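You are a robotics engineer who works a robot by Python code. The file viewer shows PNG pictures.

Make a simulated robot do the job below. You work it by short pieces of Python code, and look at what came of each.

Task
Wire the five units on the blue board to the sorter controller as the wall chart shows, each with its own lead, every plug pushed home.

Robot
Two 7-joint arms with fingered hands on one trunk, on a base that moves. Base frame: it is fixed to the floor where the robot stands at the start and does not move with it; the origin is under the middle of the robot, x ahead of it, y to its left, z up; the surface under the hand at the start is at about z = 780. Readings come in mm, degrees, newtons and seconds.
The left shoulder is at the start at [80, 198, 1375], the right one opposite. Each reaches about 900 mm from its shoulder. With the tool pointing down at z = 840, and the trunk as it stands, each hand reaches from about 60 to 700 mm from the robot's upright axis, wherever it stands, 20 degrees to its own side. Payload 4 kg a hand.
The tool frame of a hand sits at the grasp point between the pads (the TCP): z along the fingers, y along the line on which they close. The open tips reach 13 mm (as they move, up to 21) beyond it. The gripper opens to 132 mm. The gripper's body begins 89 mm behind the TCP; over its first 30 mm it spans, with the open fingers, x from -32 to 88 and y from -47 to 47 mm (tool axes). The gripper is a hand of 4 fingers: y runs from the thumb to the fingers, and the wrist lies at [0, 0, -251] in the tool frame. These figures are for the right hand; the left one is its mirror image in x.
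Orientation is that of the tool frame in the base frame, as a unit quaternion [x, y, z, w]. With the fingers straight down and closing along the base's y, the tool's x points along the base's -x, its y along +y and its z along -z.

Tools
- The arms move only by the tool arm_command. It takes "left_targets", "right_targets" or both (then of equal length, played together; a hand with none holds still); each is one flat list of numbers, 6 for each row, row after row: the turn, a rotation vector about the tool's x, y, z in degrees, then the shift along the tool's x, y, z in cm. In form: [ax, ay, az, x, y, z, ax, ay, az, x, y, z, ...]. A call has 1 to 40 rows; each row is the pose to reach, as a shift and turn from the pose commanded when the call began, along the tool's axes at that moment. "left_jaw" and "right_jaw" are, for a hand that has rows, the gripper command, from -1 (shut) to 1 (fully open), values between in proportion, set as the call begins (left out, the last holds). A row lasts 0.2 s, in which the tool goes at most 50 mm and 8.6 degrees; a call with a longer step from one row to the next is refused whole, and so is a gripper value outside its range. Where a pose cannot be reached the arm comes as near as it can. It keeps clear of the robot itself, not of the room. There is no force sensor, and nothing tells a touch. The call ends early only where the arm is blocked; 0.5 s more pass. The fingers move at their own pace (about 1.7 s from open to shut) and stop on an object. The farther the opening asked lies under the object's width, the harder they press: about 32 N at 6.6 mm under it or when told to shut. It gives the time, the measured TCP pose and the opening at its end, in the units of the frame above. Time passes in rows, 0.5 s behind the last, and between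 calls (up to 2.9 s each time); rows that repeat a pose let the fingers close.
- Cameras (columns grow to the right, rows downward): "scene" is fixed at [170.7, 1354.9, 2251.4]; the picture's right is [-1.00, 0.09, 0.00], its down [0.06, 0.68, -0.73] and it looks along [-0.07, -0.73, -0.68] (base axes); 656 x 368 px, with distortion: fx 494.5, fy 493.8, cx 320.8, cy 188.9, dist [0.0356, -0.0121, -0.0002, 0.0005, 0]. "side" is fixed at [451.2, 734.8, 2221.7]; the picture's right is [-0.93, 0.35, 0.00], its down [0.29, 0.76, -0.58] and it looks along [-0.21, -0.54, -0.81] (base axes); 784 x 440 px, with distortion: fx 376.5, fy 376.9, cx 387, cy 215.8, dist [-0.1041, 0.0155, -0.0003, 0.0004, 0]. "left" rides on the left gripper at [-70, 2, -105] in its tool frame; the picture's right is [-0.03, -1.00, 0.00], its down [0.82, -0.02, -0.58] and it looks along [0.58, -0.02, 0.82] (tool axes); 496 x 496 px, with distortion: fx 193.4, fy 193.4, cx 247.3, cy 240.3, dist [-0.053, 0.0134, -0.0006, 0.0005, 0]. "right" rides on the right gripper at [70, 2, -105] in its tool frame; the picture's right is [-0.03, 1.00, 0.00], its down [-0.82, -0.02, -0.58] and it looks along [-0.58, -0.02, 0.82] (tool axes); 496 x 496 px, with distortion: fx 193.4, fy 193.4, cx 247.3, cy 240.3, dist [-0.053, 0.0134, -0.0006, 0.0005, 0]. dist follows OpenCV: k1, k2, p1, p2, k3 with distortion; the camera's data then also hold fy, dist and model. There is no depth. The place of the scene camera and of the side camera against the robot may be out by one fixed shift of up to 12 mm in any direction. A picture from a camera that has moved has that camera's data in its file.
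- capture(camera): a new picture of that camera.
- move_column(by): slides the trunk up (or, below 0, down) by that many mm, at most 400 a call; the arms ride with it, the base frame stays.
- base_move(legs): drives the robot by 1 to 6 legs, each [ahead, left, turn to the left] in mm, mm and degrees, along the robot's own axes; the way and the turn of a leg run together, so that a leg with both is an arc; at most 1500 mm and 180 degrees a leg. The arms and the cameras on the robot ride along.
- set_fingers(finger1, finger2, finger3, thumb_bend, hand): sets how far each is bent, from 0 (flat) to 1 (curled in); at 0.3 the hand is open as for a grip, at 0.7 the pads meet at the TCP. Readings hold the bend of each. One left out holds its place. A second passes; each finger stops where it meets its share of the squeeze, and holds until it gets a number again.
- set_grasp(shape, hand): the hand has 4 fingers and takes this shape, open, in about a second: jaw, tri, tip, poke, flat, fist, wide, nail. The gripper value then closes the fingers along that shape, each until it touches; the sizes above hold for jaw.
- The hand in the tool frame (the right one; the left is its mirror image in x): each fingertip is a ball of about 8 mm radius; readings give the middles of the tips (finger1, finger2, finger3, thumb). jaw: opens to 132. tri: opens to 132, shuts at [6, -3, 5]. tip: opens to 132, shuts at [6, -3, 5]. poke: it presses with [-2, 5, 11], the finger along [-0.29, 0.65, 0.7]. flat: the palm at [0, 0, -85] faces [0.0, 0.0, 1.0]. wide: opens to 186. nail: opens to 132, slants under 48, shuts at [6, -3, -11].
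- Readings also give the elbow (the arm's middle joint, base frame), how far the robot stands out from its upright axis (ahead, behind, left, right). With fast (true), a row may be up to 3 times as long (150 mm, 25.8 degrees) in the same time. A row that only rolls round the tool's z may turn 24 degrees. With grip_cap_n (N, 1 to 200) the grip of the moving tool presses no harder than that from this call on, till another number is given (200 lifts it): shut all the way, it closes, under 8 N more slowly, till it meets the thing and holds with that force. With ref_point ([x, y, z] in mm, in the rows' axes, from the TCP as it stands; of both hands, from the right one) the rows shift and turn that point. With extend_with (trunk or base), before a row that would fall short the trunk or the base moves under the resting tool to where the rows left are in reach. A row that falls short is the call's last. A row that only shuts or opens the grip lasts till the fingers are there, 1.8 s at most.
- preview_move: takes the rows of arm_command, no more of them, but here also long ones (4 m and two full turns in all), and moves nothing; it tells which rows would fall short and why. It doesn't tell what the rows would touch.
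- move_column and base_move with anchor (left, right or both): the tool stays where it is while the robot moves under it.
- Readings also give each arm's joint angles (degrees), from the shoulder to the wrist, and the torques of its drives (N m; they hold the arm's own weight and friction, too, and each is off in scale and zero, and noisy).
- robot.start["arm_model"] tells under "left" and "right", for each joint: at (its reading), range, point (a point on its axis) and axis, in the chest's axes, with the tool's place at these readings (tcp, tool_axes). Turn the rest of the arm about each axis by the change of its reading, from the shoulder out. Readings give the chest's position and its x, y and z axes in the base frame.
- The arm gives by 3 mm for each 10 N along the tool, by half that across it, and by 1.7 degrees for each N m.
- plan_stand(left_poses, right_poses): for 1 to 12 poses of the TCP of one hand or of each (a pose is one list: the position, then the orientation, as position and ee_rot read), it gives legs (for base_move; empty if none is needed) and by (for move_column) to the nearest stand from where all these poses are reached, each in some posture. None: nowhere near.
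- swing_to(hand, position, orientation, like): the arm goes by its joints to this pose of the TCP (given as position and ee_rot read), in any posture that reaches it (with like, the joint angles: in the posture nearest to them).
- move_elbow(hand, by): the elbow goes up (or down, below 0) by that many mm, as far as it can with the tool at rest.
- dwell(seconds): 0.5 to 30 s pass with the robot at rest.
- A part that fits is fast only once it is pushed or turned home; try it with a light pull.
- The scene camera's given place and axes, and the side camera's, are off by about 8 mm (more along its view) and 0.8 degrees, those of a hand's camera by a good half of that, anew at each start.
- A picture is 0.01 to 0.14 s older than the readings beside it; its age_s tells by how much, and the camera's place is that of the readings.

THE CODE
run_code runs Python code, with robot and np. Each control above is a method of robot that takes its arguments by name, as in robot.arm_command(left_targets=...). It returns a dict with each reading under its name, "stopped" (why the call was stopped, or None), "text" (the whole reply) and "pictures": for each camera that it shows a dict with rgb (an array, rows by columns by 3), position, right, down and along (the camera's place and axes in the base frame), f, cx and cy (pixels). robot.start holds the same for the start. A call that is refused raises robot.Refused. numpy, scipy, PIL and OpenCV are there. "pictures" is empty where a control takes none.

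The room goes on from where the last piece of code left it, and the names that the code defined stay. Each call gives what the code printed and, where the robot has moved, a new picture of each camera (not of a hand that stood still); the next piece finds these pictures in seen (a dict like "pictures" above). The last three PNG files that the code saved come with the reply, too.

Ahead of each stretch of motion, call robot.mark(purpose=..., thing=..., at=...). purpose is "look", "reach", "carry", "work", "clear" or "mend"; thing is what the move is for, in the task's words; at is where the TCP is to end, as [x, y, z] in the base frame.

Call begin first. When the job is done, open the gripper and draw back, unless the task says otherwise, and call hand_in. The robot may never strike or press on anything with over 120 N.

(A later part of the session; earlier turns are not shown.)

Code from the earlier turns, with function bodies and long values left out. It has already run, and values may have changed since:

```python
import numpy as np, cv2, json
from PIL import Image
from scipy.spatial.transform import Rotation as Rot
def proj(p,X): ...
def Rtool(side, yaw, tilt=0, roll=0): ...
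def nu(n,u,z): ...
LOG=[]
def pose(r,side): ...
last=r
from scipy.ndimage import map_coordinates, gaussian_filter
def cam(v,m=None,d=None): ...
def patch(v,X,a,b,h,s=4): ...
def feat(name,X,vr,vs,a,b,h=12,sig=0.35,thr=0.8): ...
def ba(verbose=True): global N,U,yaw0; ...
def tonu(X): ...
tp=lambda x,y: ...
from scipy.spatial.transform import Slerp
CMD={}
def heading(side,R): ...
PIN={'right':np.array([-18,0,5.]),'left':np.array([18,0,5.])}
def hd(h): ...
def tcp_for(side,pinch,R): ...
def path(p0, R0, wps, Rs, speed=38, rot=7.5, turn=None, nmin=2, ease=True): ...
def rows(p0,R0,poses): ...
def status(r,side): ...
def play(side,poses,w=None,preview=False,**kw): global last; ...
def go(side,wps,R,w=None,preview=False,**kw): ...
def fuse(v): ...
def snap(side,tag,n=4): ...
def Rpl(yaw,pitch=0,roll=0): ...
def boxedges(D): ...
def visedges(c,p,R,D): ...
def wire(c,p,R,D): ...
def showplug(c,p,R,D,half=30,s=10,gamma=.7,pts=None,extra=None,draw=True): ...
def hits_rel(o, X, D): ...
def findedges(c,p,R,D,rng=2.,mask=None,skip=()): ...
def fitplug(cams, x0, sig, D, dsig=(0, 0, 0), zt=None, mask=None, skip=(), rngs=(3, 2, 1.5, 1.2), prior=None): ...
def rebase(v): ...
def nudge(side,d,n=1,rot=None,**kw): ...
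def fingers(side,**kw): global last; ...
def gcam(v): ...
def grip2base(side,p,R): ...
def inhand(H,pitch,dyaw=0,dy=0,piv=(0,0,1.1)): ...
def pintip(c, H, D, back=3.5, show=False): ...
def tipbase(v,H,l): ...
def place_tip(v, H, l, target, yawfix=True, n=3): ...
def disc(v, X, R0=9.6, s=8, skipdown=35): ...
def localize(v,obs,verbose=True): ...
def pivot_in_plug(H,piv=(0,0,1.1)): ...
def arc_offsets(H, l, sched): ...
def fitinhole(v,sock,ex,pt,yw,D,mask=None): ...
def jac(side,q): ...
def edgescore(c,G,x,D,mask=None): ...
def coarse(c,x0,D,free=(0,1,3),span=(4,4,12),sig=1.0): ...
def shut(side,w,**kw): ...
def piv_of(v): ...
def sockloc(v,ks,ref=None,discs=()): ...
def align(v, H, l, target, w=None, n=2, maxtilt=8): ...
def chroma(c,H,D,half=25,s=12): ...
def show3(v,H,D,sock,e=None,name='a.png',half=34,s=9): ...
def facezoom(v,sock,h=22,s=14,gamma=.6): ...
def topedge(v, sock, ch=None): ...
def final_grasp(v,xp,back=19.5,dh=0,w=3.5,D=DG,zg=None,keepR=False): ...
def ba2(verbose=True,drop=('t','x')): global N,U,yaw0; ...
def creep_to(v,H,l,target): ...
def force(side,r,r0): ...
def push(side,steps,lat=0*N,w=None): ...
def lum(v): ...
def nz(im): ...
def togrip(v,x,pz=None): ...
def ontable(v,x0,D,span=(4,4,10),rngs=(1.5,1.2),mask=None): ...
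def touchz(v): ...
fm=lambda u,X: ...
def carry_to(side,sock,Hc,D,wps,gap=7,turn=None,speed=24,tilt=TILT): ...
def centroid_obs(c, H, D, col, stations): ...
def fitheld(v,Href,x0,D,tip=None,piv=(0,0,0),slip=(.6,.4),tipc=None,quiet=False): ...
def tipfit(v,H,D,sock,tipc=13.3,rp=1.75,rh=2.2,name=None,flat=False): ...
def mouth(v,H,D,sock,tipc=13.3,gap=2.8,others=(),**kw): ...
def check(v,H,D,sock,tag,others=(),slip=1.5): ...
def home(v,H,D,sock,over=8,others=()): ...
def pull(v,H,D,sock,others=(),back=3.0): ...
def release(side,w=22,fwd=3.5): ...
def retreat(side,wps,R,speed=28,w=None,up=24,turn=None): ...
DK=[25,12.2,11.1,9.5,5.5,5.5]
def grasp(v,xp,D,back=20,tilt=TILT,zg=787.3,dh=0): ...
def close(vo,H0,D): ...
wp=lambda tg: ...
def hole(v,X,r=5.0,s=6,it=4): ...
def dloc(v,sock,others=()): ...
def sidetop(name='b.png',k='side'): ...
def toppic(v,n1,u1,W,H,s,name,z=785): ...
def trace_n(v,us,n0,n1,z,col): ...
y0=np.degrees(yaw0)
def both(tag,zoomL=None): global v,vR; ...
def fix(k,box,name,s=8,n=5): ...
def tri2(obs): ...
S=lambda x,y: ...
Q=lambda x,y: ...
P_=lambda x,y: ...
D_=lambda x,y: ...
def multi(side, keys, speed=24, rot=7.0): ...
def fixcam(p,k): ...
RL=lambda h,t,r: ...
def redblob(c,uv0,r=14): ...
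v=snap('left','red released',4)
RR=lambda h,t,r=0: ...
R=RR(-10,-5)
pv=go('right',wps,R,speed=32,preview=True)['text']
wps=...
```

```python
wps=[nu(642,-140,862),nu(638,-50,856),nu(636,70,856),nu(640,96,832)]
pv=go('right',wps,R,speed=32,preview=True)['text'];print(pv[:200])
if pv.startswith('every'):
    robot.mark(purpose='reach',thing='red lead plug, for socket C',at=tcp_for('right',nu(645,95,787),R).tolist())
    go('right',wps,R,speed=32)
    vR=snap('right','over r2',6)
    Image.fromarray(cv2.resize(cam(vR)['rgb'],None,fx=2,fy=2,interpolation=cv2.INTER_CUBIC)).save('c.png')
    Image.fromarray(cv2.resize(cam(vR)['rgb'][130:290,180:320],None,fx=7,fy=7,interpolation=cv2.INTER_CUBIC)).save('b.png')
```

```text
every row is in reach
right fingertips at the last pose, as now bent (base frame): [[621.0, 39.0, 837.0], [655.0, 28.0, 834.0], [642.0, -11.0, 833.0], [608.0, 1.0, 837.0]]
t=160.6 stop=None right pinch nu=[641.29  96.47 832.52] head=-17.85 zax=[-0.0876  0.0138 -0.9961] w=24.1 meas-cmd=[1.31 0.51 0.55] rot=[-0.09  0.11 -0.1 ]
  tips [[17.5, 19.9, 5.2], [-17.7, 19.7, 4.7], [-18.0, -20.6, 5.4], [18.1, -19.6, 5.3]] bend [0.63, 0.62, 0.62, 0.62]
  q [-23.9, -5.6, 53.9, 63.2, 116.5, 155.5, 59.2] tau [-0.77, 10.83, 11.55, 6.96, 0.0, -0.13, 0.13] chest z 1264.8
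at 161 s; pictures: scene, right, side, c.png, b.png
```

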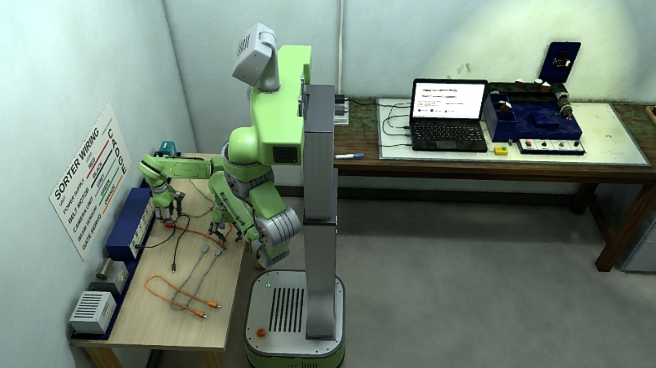

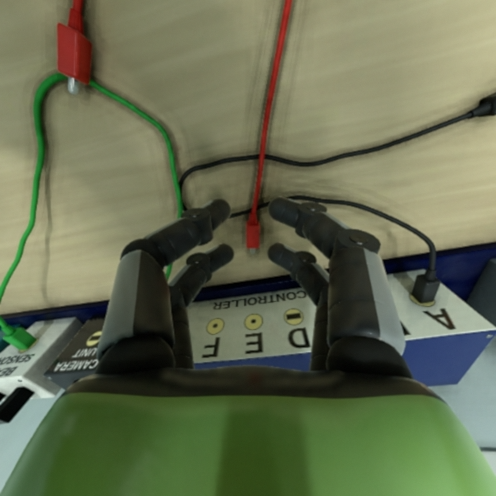

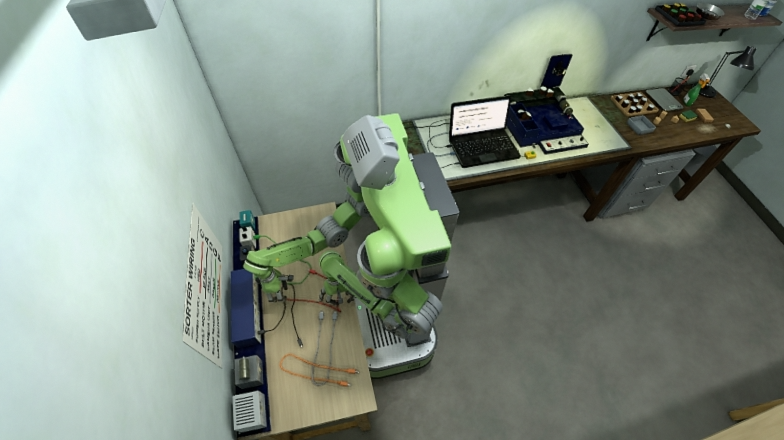

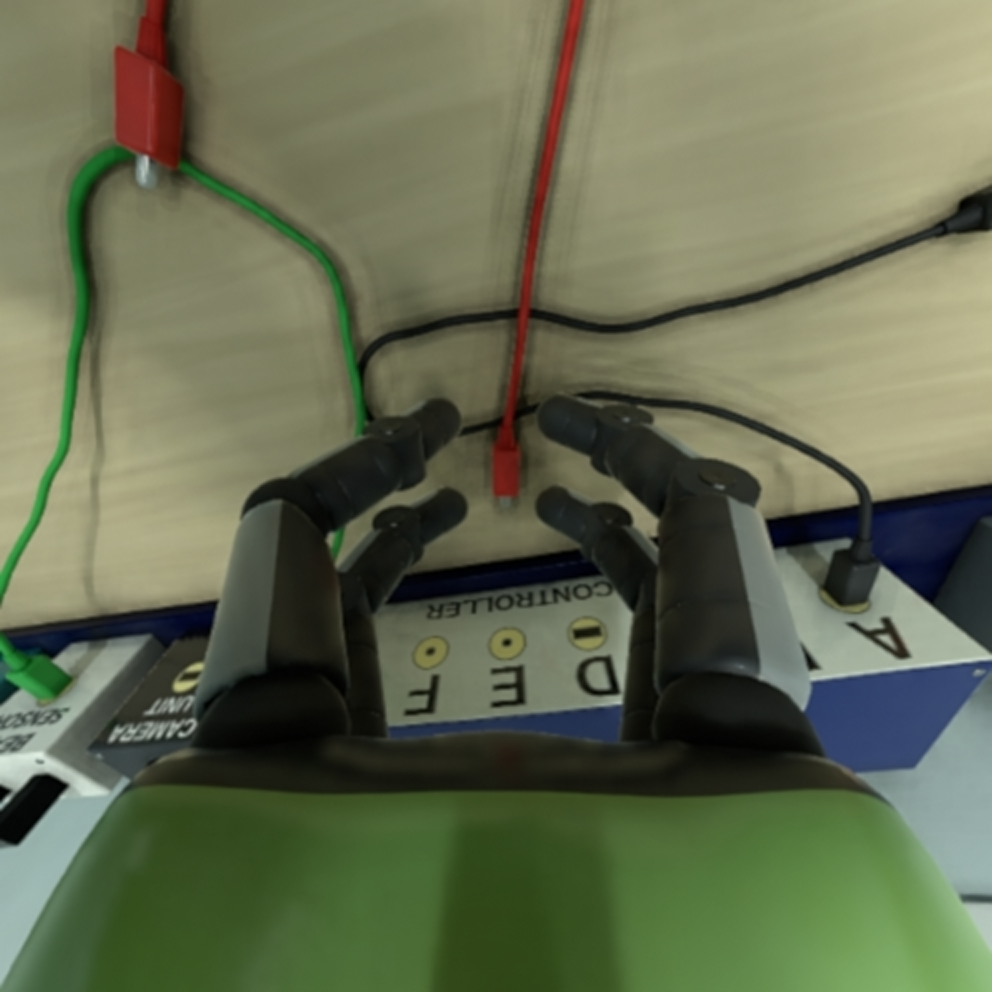

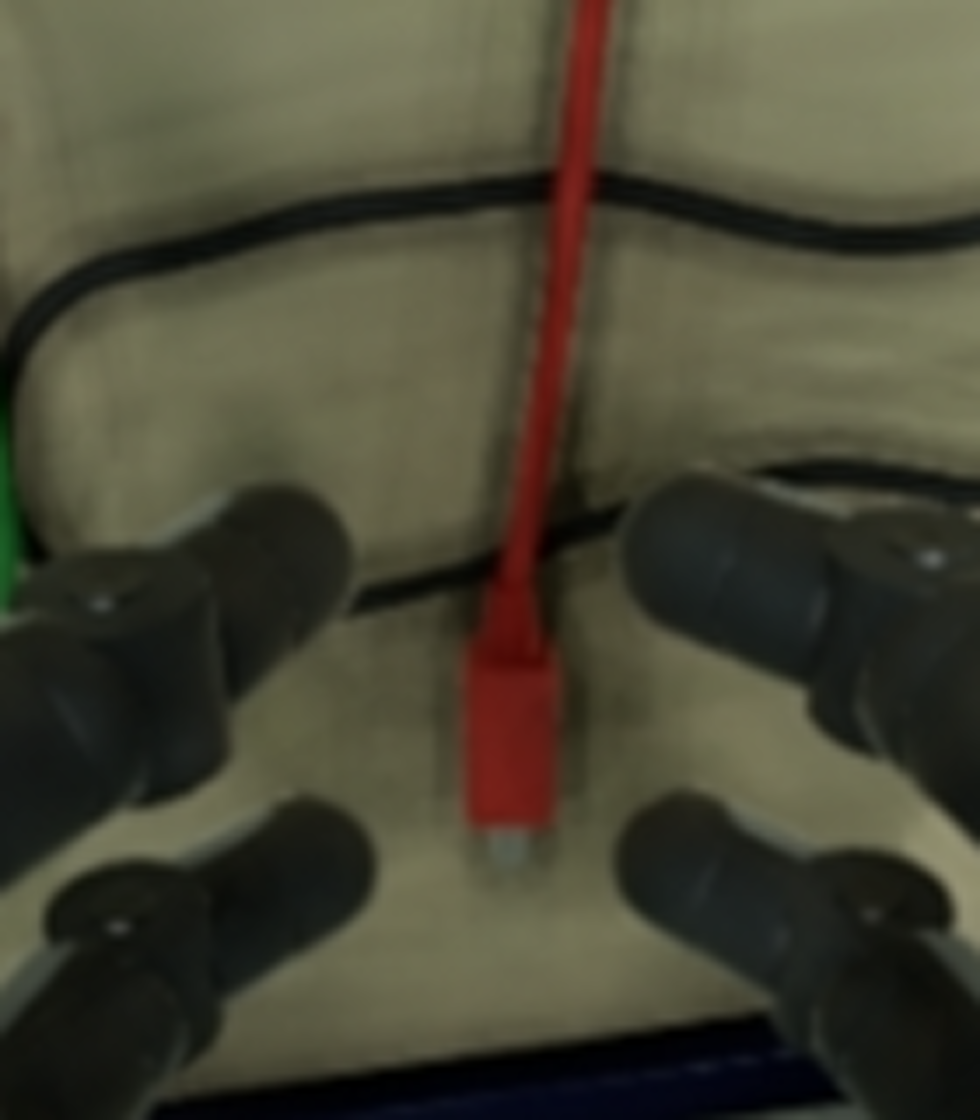

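```python
for rr in LOG:
    for s in ('left','right'):
        if rr[s+'_gripper_width']<14 and rr['clock']<87 : print(rr['clock'],s,rr[s+'_gripper_width'],rr[s+'_fingertips'])
x,e=ontable(vR,[*nu(664,91,786),y0-11,0,0],DK)
x2,D2,sd_,e=fitplug([cam(vR)],x,[3,3,1.5,4,6,8],DK,rngs=(1.5,1.2));print(tonu(x[:3]).round(1),x[3:].round(1),tonu(x2[:3]).round(1),x2[3:].round(1),sd_.round(1))
Image.fromarray(showplug(cam(vR),x[:3],Rpl(*x[3:]),DK,55,7,pts=e[0])).save('a.png')
# height of the cord behind the plug, from both hand cameras
vL=snap('left','red stuck',6)
def trace_u(v,ns,u0,u1,z):
    out=[];us=np.arange(u0,u1,.25);c=cam(v);rgb=c['rgb'].astype(float)
    for n_ in ns:
        uv=np.array([proj(c,nu(n_,u_,z)) for u_ in us])
        px=np.stack([map_coordinates(rgb[...,k],[uv[:,1],uv[:,0]],order=1) for k in range(3)],1)
        s=(px[:,0]-px[:,1])/(px.sum(1)+30);w=np.clip(s-.5*(s.max()+np.median(s)),0,None);out.append((w*us).sum()/w.sum())
    return np.array(out)
ns=np.array([650,630,615,605,590,570])
for z in (784,787,790,793):
    a=trace_u(vR,ns,75,135,z);b=trace_u(vL,ns,75,135,z);print(z,a.round(1),(b-a).round(1))
```

```text
27.5 right 7.1 [[18.6, 3.9, 1.8], [-18.1, 11.8, 5.0], [-17.0, -9.8, 5.0], [18.0, -5.2, 3.2]]
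29.0 right 4.4 [[18.3, 9.9, 5.4], [-17.7, 11.4, 6.0], [-17.7, -12.7, 5.9], [18.1, -10.5, 4.9]]
30.3 right 1.5 [[18.5, 5.4, 3.8], [-18.2, 10.4, 5.0], [-17.8, -12.4, 4.7], [18.3, -4.0, 3.9]]
31.6 right 1.8 [[18.5, 5.4, 3.8], [-18.2, 10.4, 5.0], [-17.7, -11.3, 4.8], [17.7, -3.8, 3.4]]
32.9 right 1.8 [[18.5, 5.4, 3.8], [-18.0, 10.3, 4.5], [-17.7, -11.3, 4.8], [17.7, -3.8, 3.4]]
33.9 right 1.7 [[18.5, 5.4, 3.8], [-18.0, 10.3, 4.5], [-17.8, -11.9, 5.1], [17.7, -3.8, 3.4]]
34.4 right 1.7 [[18.5, 5.4, 3.8], [-18.0, 10.3, 4.5], [-17.8, -11.9, 5.1], [17.7, -3.8, 3.4]]
35.1 right 1.7 [[18.5, 5.4, 3.8], [-18.0, 10.3, 4.5], [-17.8, -11.9, 5.1], [17.7, -3.8, 3.4]]
36.2 right 1.7 [[18.5, 5.4, 3.8], [-18.0, 10.3, 4.5], [-17.8, -11.9, 5.1], [17.7, -3.8, 3.4]]
36.7 right 1.7 [[18.5, 5.4, 3.8], [-18.0, 10.3, 4.5], [-17.8, -11.9, 5.1], [17.7, -3.8, 3.4]]
37.4 right 1.7 [[18.5, 5.4, 3.8], [-18.0, 10.3, 4.5], [-17.8, -11.9, 5.1], [17.7, -3.8, 3.4]]
44.0 right 6.6 [[18.3, 6.5, 3.8], [-17.8, 11.6, 4.2], [-18.4, -11.2, 5.4], [18.4, -6.9, 3.5]]
46.7 right 4.6 [[17.8, 7.6, 3.4], [-17.8, 12.6, 5.9], [-18.2, -12.5, 4.5], [17.4, -7.3, 3.8]]
47.9 right 3.3 [[18.3, 7.8, 3.7], [-17.8, 12.6, 5.9], [-18.1, -12.9, 6.0], [18.5, -8.5, 5.2]]
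48.7 right 2.6 [[18.5, 8.3, 4.9], [-17.8, 12.6, 5.9], [-18.1, -12.9, 6.0], [18.5, -8.5, 5.2]]
49.8 right 4.5 [[17.5, 9.2, 4.9], [-17.6, 11.5, 6.4], [-17.9, -10.9, 6.1], [18.3, -9.4, 5.0]]
51.7 right 4.0 [[17.5, 9.2, 4.9], [-18.2, 10.0, 6.0], [-17.9, -9.8, 5.1], [18.3, -9.4, 5.0]]
55.3 right 0.0 [[18.7, 5.4, 7.8], [-18.0, 13.7, 5.2], [-17.9, -14.5, 4.7], [18.1, -4.9, 7.6]]
57.2 right 0.0 [[18.1, 4.5, 6.8], [-18.1, 10.0, 4.0], [-17.9, -12.1, 3.8], [18.2, -1.6, 4.2]]
58.1 right 0.0 [[18.1, 4.5, 6.8], [-18.1, 10.0, 4.0], [-17.9, -12.1, 3.8], [18.2, -1.6, 4.2]]
59.0 right 0.0 [[18.1, 4.5, 6.8], [-18.1, 10.0, 4.0], [-17.9, -12.1, 3.8], [18.2, -1.6, 4.2]]
60.4 right 0.0 [[18.1, 4.5, 6.8], [-18.1, 10.0, 4.0], [-17.9, -12.1, 3.8], [18.2, -1.6, 4.2]]
61.1 right 0.0 [[18.1, 4.5, 6.8], [-18.1, 10.0, 4.0], [-17.9, -12.1, 3.8], [18.2, -1.6, 4.2]]
61.6 right 0.0 [[18.1, 4.5, 6.8], [-18.1, 10.0, 4.0], [-17.9, -12.1, 3.8], [18.2, -1.6, 4.2]]
72.4 left 2.4 [[-18.1, 5.1, 3.9], [18.2, 11.9, 4.1], [18.4, -11.6, 3.8], [-18.1, -3.3, 4.2]]
76.2 left 2.6 [[-18.1, 5.1, 3.9], [18.2, 11.9, 4.1], [18.4, -11.6, 3.8], [-17.9, -4.7, 2.6]]
76.9 left 2.6 [[-18.1, 5.1, 3.9], [18.2, 11.9, 4.1], [18.4, -11.6, 3.8], [-17.9, -4.7, 2.6]]
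77.8 left 2.6 [[-18.1, 5.1, 3.9], [18.2, 11.9, 4.1], [18.4, -11.6, 3.8], [-17.9, -4.7, 2.6]]
79.0 left 2.6 [[-18.1, 5.1, 3.9], [18.2, 11.9, 4.1], [18.4, -11.6, 3.8], [-17.9, -4.7, 2.6]]
79.8 left 2.5 [[-18.1, 5.1, 3.9], [18.2, 11.9, 4.1], [18.4, -11.6, 3.8], [-17.9, -4.7, 2.6]]
80.3 left 2.5 [[-18.1, 5.1, 3.9], [18.2, 11.9, 4.1], [18.4, -11.6, 3.8], [-17.9, -4.7, 2.6]]
[661.5  94.4 786.2] [-19.7  -0.1  -0. ] [661.5  94.3 785.9] [-20.   -2.7  -1.2] [0.9 0.3 1.3 0.6 1.5 1.1 0.  0.  0. ]
784 [ 96.8 100.8 106.6 110.  114.8 120.6] [-3.  -0.9 -1.2 -1.3 -1.4 -1.4]
787 [ 96.8 100.7 106.4 109.8 114.6 120.4] [-1.3  2.   0.   0.   0.  -0.2]
790 [ 96.8 100.6 106.3 109.6 114.4 120.2] [0.3 3.6 0.8 1.1 1.1 1.4]
793 [ 96.7 100.5 106.1 109.3 114.1 120. ] [1.8 3.3 1.7 2.3 2.3 3. ]
at 161 s; pictures: a.png
```

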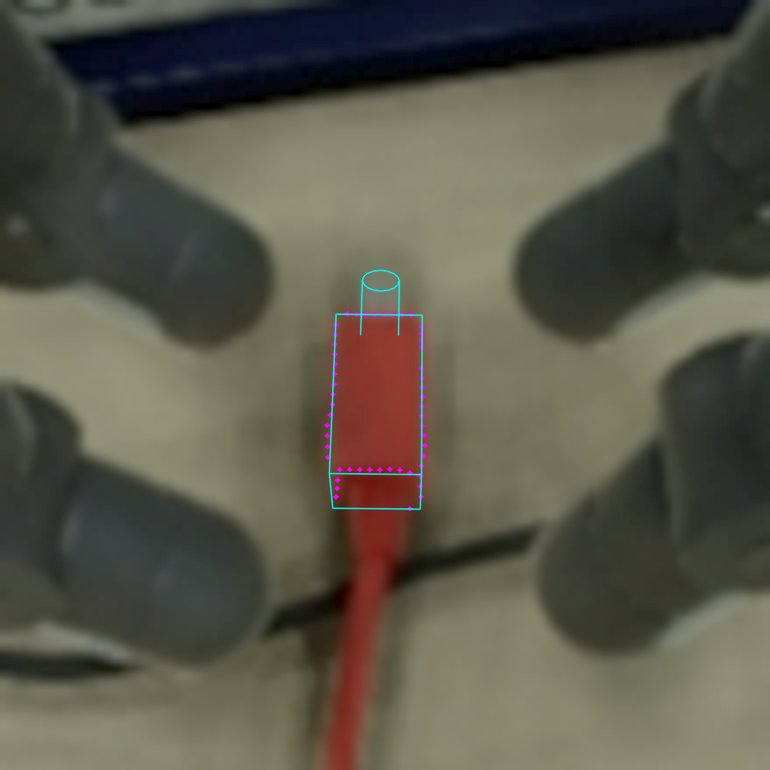

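```python
xp=x.copy();xp[3]=-19.9
vo,H0=grasp(vR,xp,DK,back=19,tilt=-9,zg=787.3)
```

```text
t=162.1 stop=None right pinch nu=[644.67 100.88 788.91] head=-20.19 zax=[-0.1481  0.038  -0.9882] w=24.9 meas-cmd=[1.69 2.53 1.55] rot=[ 0.24 -0.27 -0.33]
  tips [[17.5, 19.9, 5.2], [-17.7, 19.7, 4.7], [-18.0, -20.6, 5.4], [18.1, -19.6, 5.3]] bend [0.63, 0.63, 0.62, 0.62]
  q [-22.6, 0.8, 42.2, 62.1, 127.0, 146.2, 68.7] tau [-1.32, 10.26, 9.01, 5.67, 0.36, 0.01, 0.08] chest z 1268.6
F [ 0.6  2.3 -5.4]
pinch z 789.74
open [19.31 -1.73 -0.57 -0.14  8.36 -0.23] pivot [-19.02   1.67   3.38]
at 162 s; pictures: scene, right, side, a.png
```

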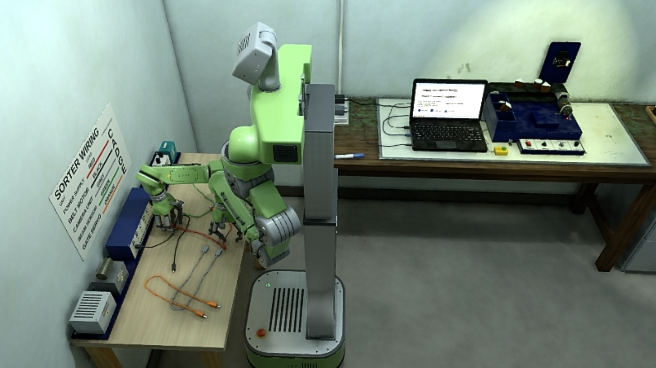

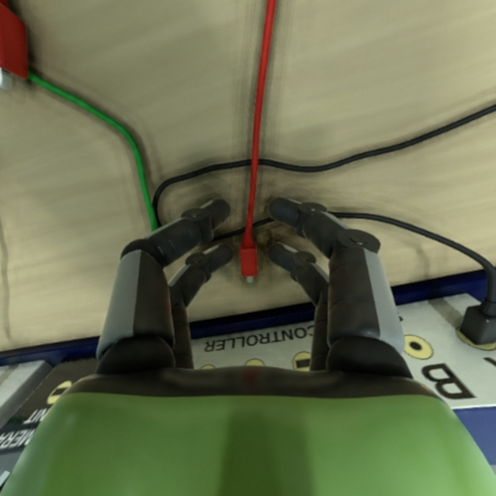

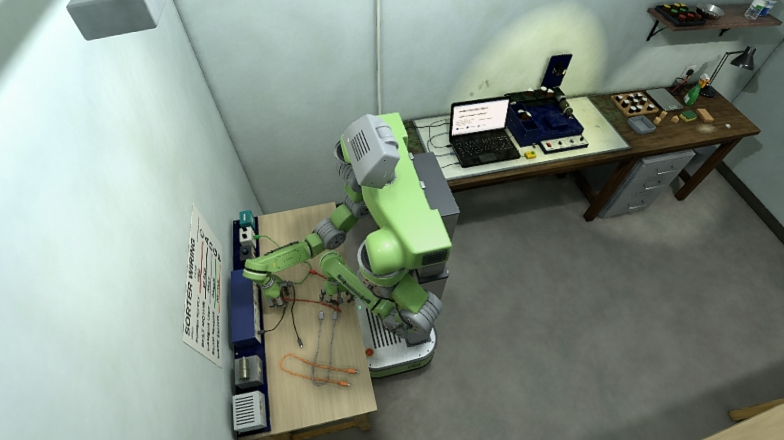

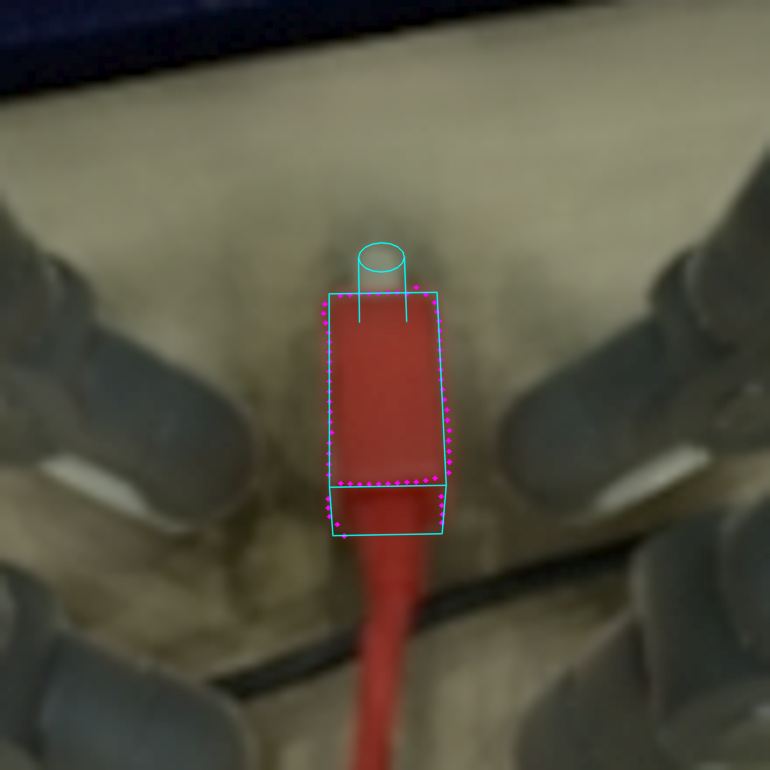

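```python
vR,Hc=close(vo,H0,DK)
Image.fromarray(cv2.resize(cam(vR)['rgb'][130:290,180:320],None,fx=7,fy=7,interpolation=cv2.INTER_CUBIC)).save('c.png')
```

```text
t=163.8 stop=None right pinch nu=[644.78 101.1  788.57] head=-20.17 zax=[-0.144   0.0399 -0.9888] w=0.0 meas-cmd=[1.76 2.75 1.15] rot=[ 0.35 -0.5  -0.34]
  tips [[17.9, 5.2, 7.3], [-17.5, 12.4, 5.6], [-17.3, -14.5, 5.4], [19.4, -5.4, 6.5]] bend [0.71, 0.68, 0.66, 0.7]
  q [-22.6, 0.6, 42.3, 62.3, 127.2, 146.1, 68.7] tau [-1.21, 10.41, 10.04, 5.73, 0.05, 0.08, 0.07] chest z 1268.4
held [19.85 -1.64  0.88 -0.01 10.37 -0.41] pivot [-19.69   1.61   2.72] was [-19.11   0.     2.74] W 12.4 nco 5 sd [0.34 0.15 0.4  0.34 1.02 0.98]
at 165 s; pictures: scene, right, side, b.png, c.png
```

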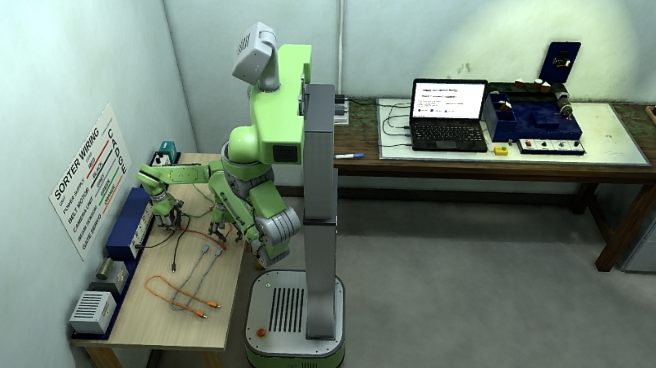

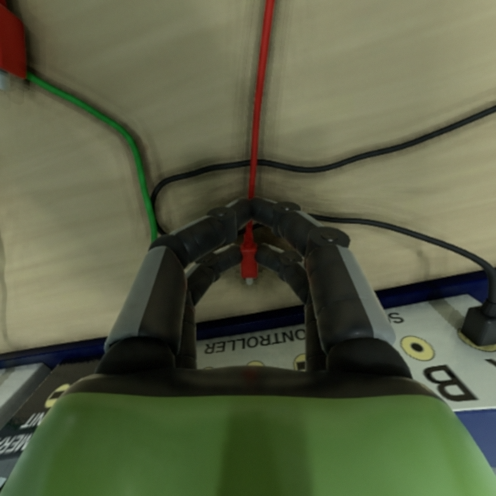

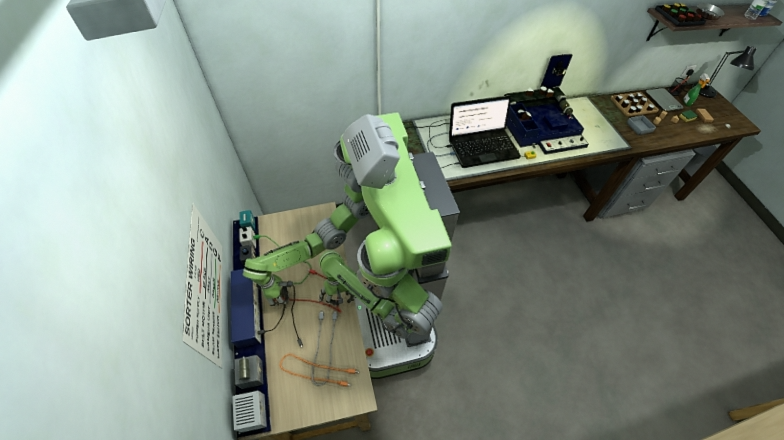

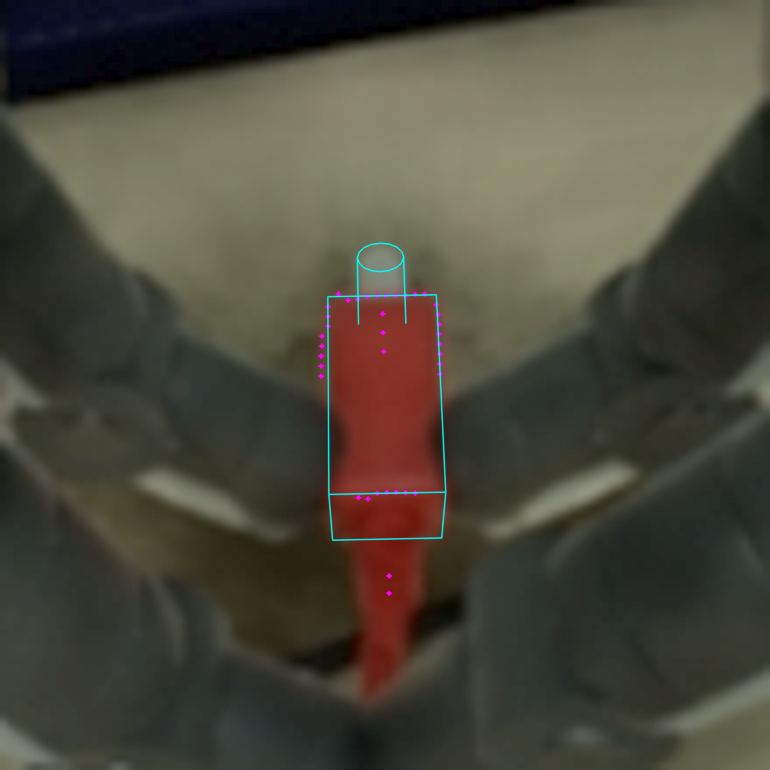

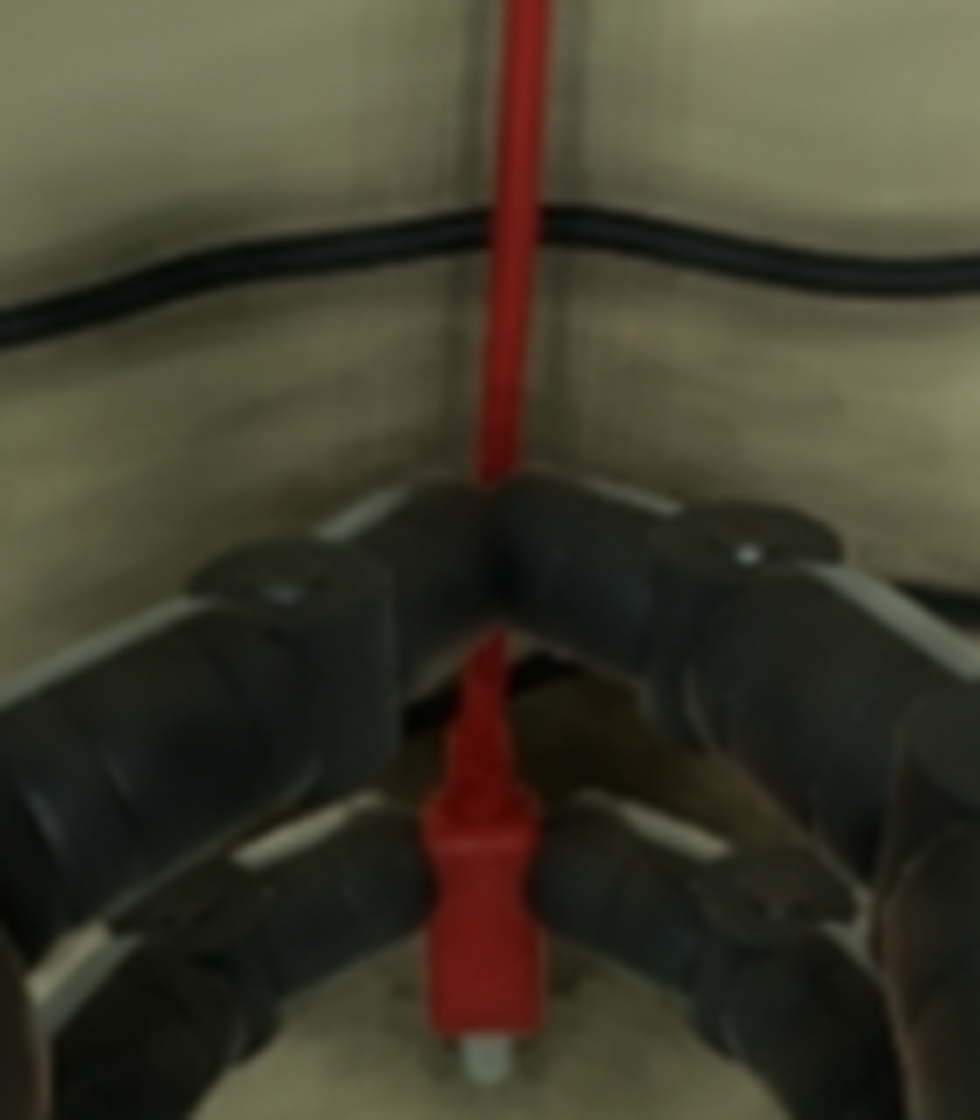

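```python
def resamp(side,ps,n):
    ps=[CMD[side]]+list(ps);t=np.linspace(0,len(ps)-1,n+1)[1:]
    P=np.array([p for p,_ in ps]);S_=Slerp(np.arange(len(ps)),Rot.from_matrix([R for _,R in ps]))
    return [(np.array([np.interp(x,np.arange(len(ps)),P[:,j]) for j in range(3)]),S_(x).as_matrix()) for x in t]
def play2(pl,pr,wl=None,wr=None,preview=False):
    global last
    n=max(len(pl),len(pr));pl=resamp('left',pl,n);pr=resamp('right',pr,n)
    a={'left_targets':rows(*CMD['left'],pl),'right_targets':rows(*CMD['right'],pr)}
    if preview: return robot.preview_move(**a)
    if wl is not None:a['left_jaw']=wl/66-1
    if wr is not None:a['right_jaw']=wr/66-1
    r=robot.arm_command(**a);last=r;CMD['left']=pl[-1];CMD['right']=pr[-1];LOG.append(r);status(r,'left');status(r,'right')
    if r['stopped']:print(r['text'])
    return r
pr=multi('right',[(nu(640,98,835),RR(-16,-9)),(nu(628,20,858),RR(-38,-9))],speed=16)
pl=multi('left',[(nu(397,150,835),RL(-95,-5,0)),(nu(394,165,845),RL(-113,-5,5))],speed=16)
pv=play2(pl,pr,preview=True)['text'];print(pv[:400])
if pv.startswith('every'):
    robot.mark(purpose='mend',thing='red lead cord: pull it off the left thumb',at=pr[-1][0].tolist())
    play2(pl,pr)
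    vR=snap('right','tension0',4);vL=snap('left','tension0',4)
    Image.fromarray(cv2.resize(cam(vR)['rgb'],None,fx=2,fy=2,interpolation=cv2.INTER_CUBIC)).save('c.png')
    Image.fromarray(cv2.resize(cam(vL)['rgb'],None,fx=2,fy=2,interpolation=cv2.INTER_CUBIC)).save('b.png')
    fix('scene',(130,170,260,275),'a.png',s=8,n=3)
```

```text
every row is in reach
left fingertips at the last pose, as now bent (base frame): [[403.0, 157.0, 844.0], [384.0, 126.0, 841.0], [475.0, 72.0, 849.0], [443.0, 133.0, 848.0]]
right fingertips at the last pose, as now bent (base frame): [[604.0, -36.0, 864.0], [632.0, -59.0, 860.0], [617.0, -74.0, 860.0], [597.0, -42.0, 865.0]]
t=172.1 stop=None left pinch nu=[393.66 164.99 843.53] head=-120.43 zax=[ 0.1133  0.049  -0.9923] w=32.1 meas-cmd=[-0.3  -0.05 -1.42] rot=[ 0.17  0.04 -0.11]
  tips [[-18.0, 32.0, 6.1], [18.4, 32.9, 5.0], [18.2, -74.0, 5.9], [-18.7, -14.6, 5.0]] bend [0.55, 0.55, 0.29, 0.65]
  q [-50.8, -59.7, 60.8, 112.6, 114.7, 145.2, -33.4] tau [-0.85, -0.2, 7.52, 5.7, -0.32, 0.03, 0.05] chest z 1263.6
t=172.1 stop=None right pinch nu=[628.68  18.89 859.54] head=-45.66 zax=[-0.122   0.0989 -0.9876] w=0.0 meas-cmd=[ 0.66 -1.15  1.55] rot=[ 0.16 -0.08  0.06]
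  tips [[17.9, 5.3, 5.6], [-18.4, 8.7, 3.9], [-18.2, -11.9, 4.1], [19.2, -4.1, 4.8]] bend [0.71, 0.7, 0.68, 0.7]
  q [-11.9, -17.0, 69.8, 60.2, 112.9, 165.0, 68.7] tau [-0.96, 9.84, 12.01, 6.79, -0.04, -0.01, 0.09] chest z 1263.6
at 177 s; pictures: scene, right, left, side, c.png, b.png, a.png
```

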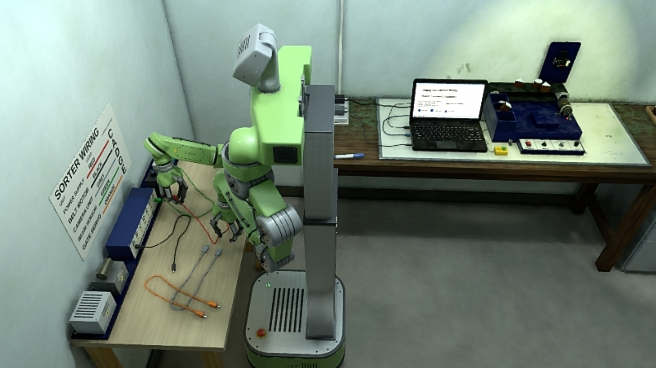

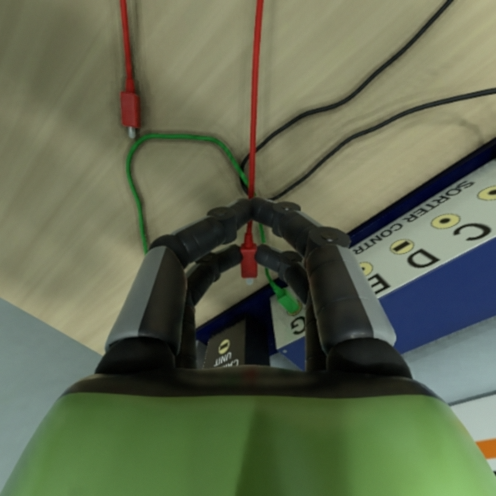

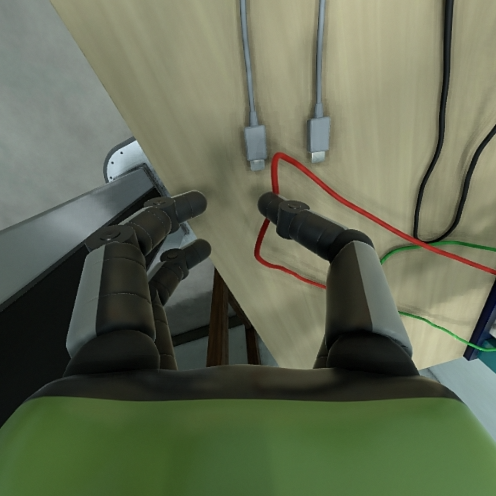

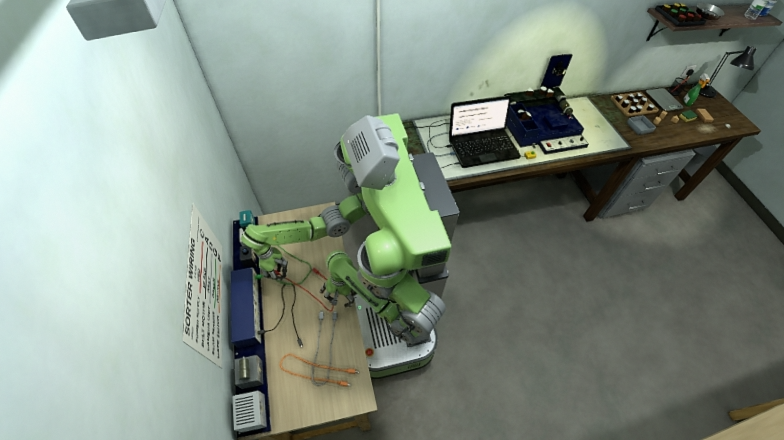

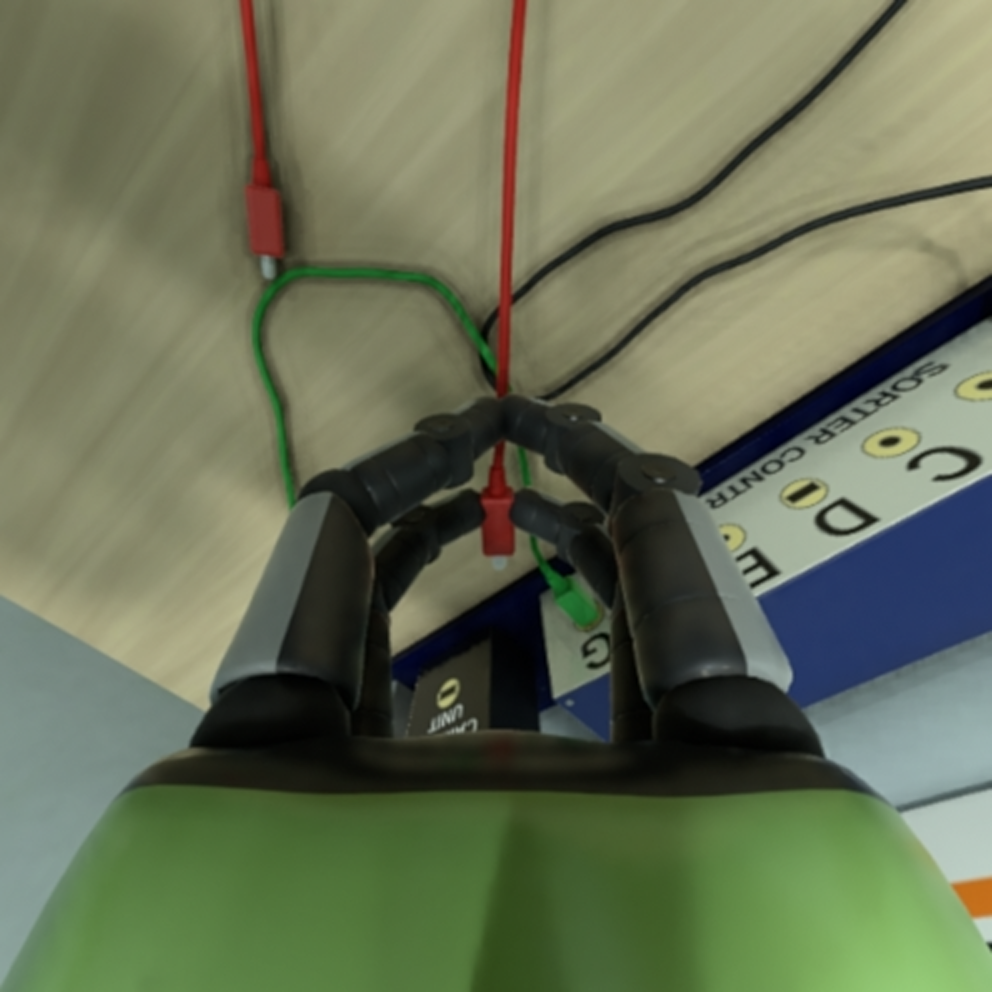

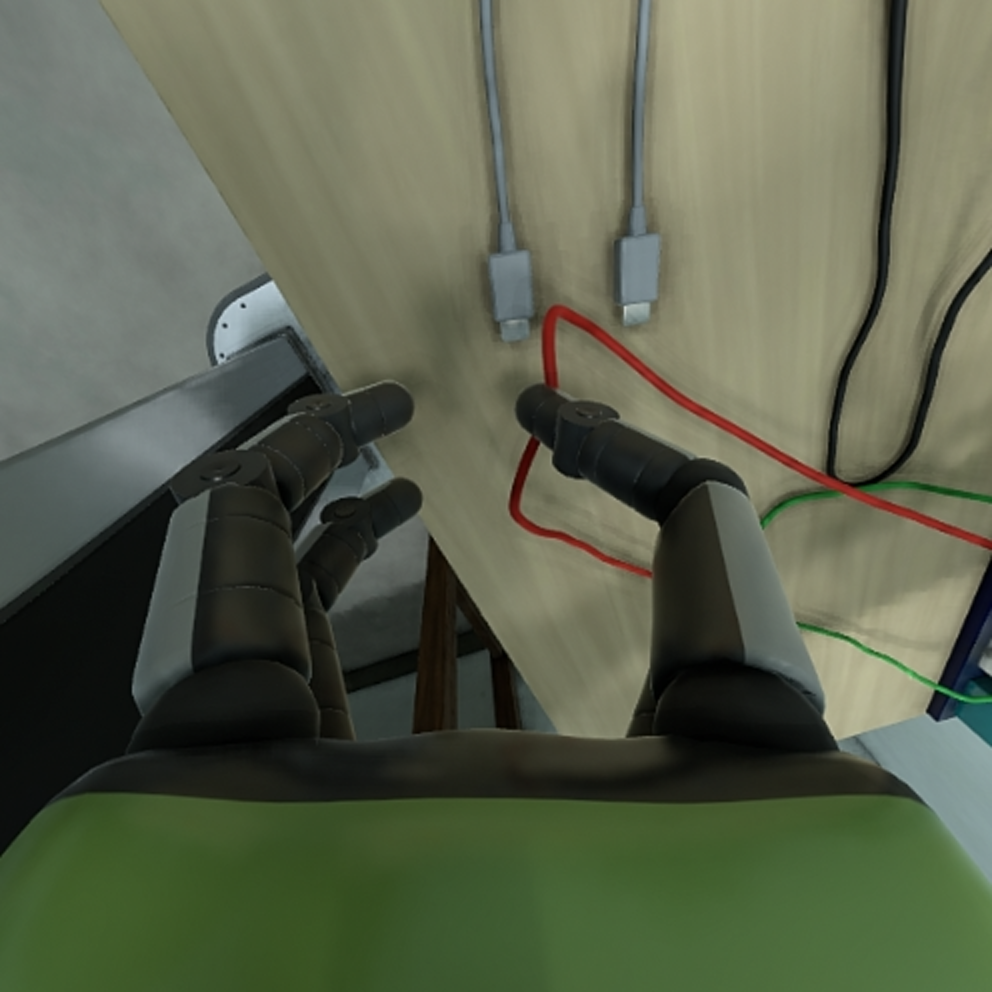

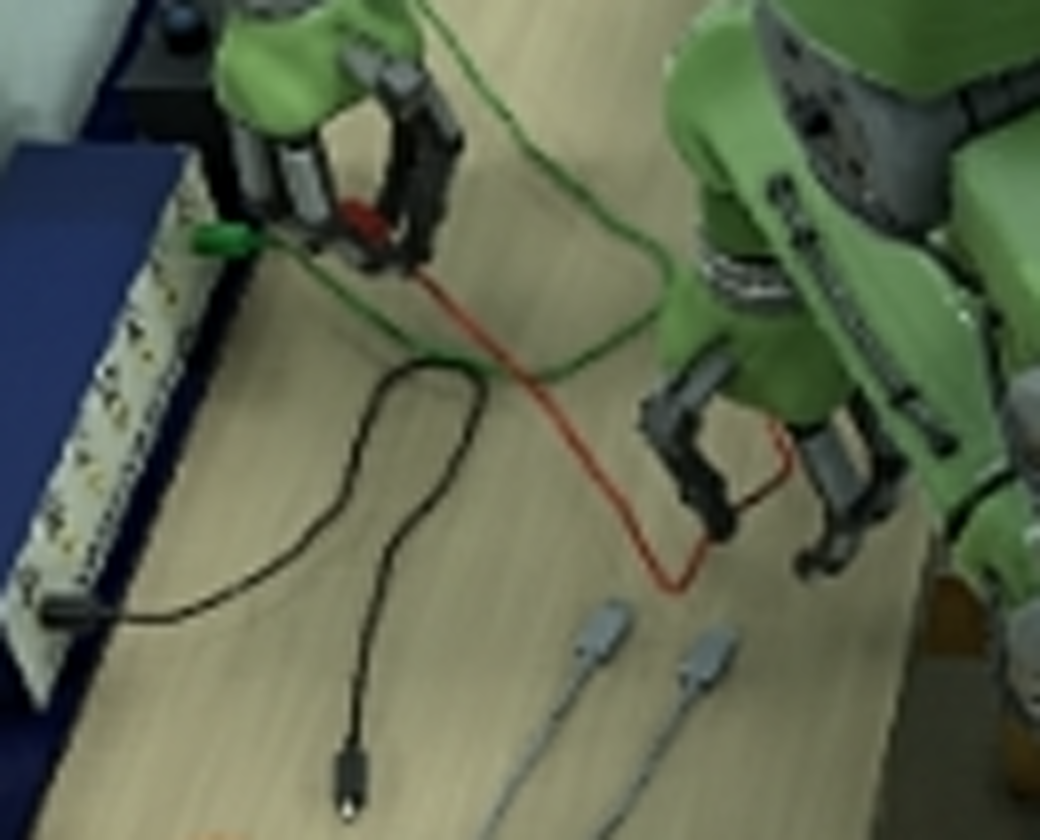

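```python
fingers('left',thumb_bend=.42)
pr=multi('right',[(nu(638,-48,850),RR(-51,-11))],speed=16)
pl=multi('left',[(nu(388,176,866),RL(-120,-5,8))],speed=16)
pv=play2(pl,pr,preview=True)['text'];print(pv[:200])
def thumbpos(r):
    p,R=pose(r,'left');return p+R@np.array(r['left_fingertips'][3])
def tens(r0):
    p,R=pose(last,'right');g=p+R@PIN['right'];t=thumbpos(last)
    print('dist',np.linalg.norm(g-t).round(1),'dir',tonu((g-t)/np.linalg.norm(g-t)).round(2),'FR',force('right',last,r0),'FL',force('left',last,r0))
def look2():
    global vR,vL
    vR=snap('right','t',2);vL=snap('left','t',3)
    Image.fromarray(cv2.resize(cam(vR)['rgb'][:330,100:400],None,fx=3,fy=3,interpolation=cv2.INTER_CUBIC)).save('c.png')
    Image.fromarray(cv2.resize(cam(vL)['rgb'][100:340,216:496],None,fx=4,fy=4,interpolation=cv2.INTER_CUBIC)).save('b.png')
if pv.startswith('every'):
    r0=last;play2(pl,pr);tens(r0);look2()
```

```text
t=181.1 stop=None left pinch nu=[393.65 165.09 843.53] head=-120.43 zax=[ 0.1133  0.049  -0.9923] w=71.1 meas-cmd=[-0.31  0.05 -1.42] rot=[ 0.17  0.04 -0.11]
  tips [[-18.0, 32.0, 6.1], [18.4, 32.9, 5.0], [18.2, -74.0, 5.9], [-19.6, -54.3, 4.5]] bend [0.55, 0.55, 0.29, 0.44]
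  q [-50.7, -59.8, 60.8, 112.6, 114.7, 145.2, -33.4] tau [-0.61, -0.26, 7.51, 5.92, -0.28, -0.07, 0.02] chest z 1263.6
every row is in reach
left fingertips at the last pose, as now bent (base frame): [[404.0, 169.0, 864.0], [381.0, 141.0, 860.0], [465.0, 76.0, 874.0], [472.0, 118.0, 876.0]]
right fingertips at the la
t=182.7 stop=None left pinch nu=[387.12 174.78 864.29] head=-126.88 zax=[ 0.1624  0.009  -0.9867] w=71.7 meas-cmd=[-0.92 -1.21 -1.69] rot=[0.14 0.07 0.18]
  tips [[-18.0, 32.0, 6.1], [18.4, 32.9, 5.0], [18.2, -74.0, 5.9], [-18.4, -54.9, 5.3]] bend [0.55, 0.55, 0.29, 0.43]
  q [-50.8, -61.0, 56.0, 122.5, 113.5, 145.7, -41.0] tau [-0.5, -1.17, 6.77, 5.6, -0.36, 0.02, 0.03] chest z 1263.6
t=182.7 stop=None right pinch nu=[637.98 -47.69 851.36] head=-58.96 zax=[-0.1169  0.1581 -0.9805] w=0.0 meas-cmd=[0.03 0.29 1.46] rot=[ 0.54 -0.14 -0.3 ]
  tips [[17.9, 5.3, 5.6], [-18.4, 8.7, 3.9], [-18.2, -11.9, 4.1], [19.2, -4.1, 4.8]] bend [0.71, 0.7, 0.68, 0.7]
  q [-0.5, -18.0, 71.7, 56.9, 120.4, 159.2, 76.5] tau [-1.25, 9.4, 11.9, 7.09, -0.12, -0.15, 0.13] chest z 1263.6
dist 294.5 dir [ 0.63 -0.77 -0.08] FR [ 0.3 -0.5 -0.1] FL [-0.9  1.7 -0.3]
at 183 s; pictures: scene, right, left, side, c.png, b.png
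```

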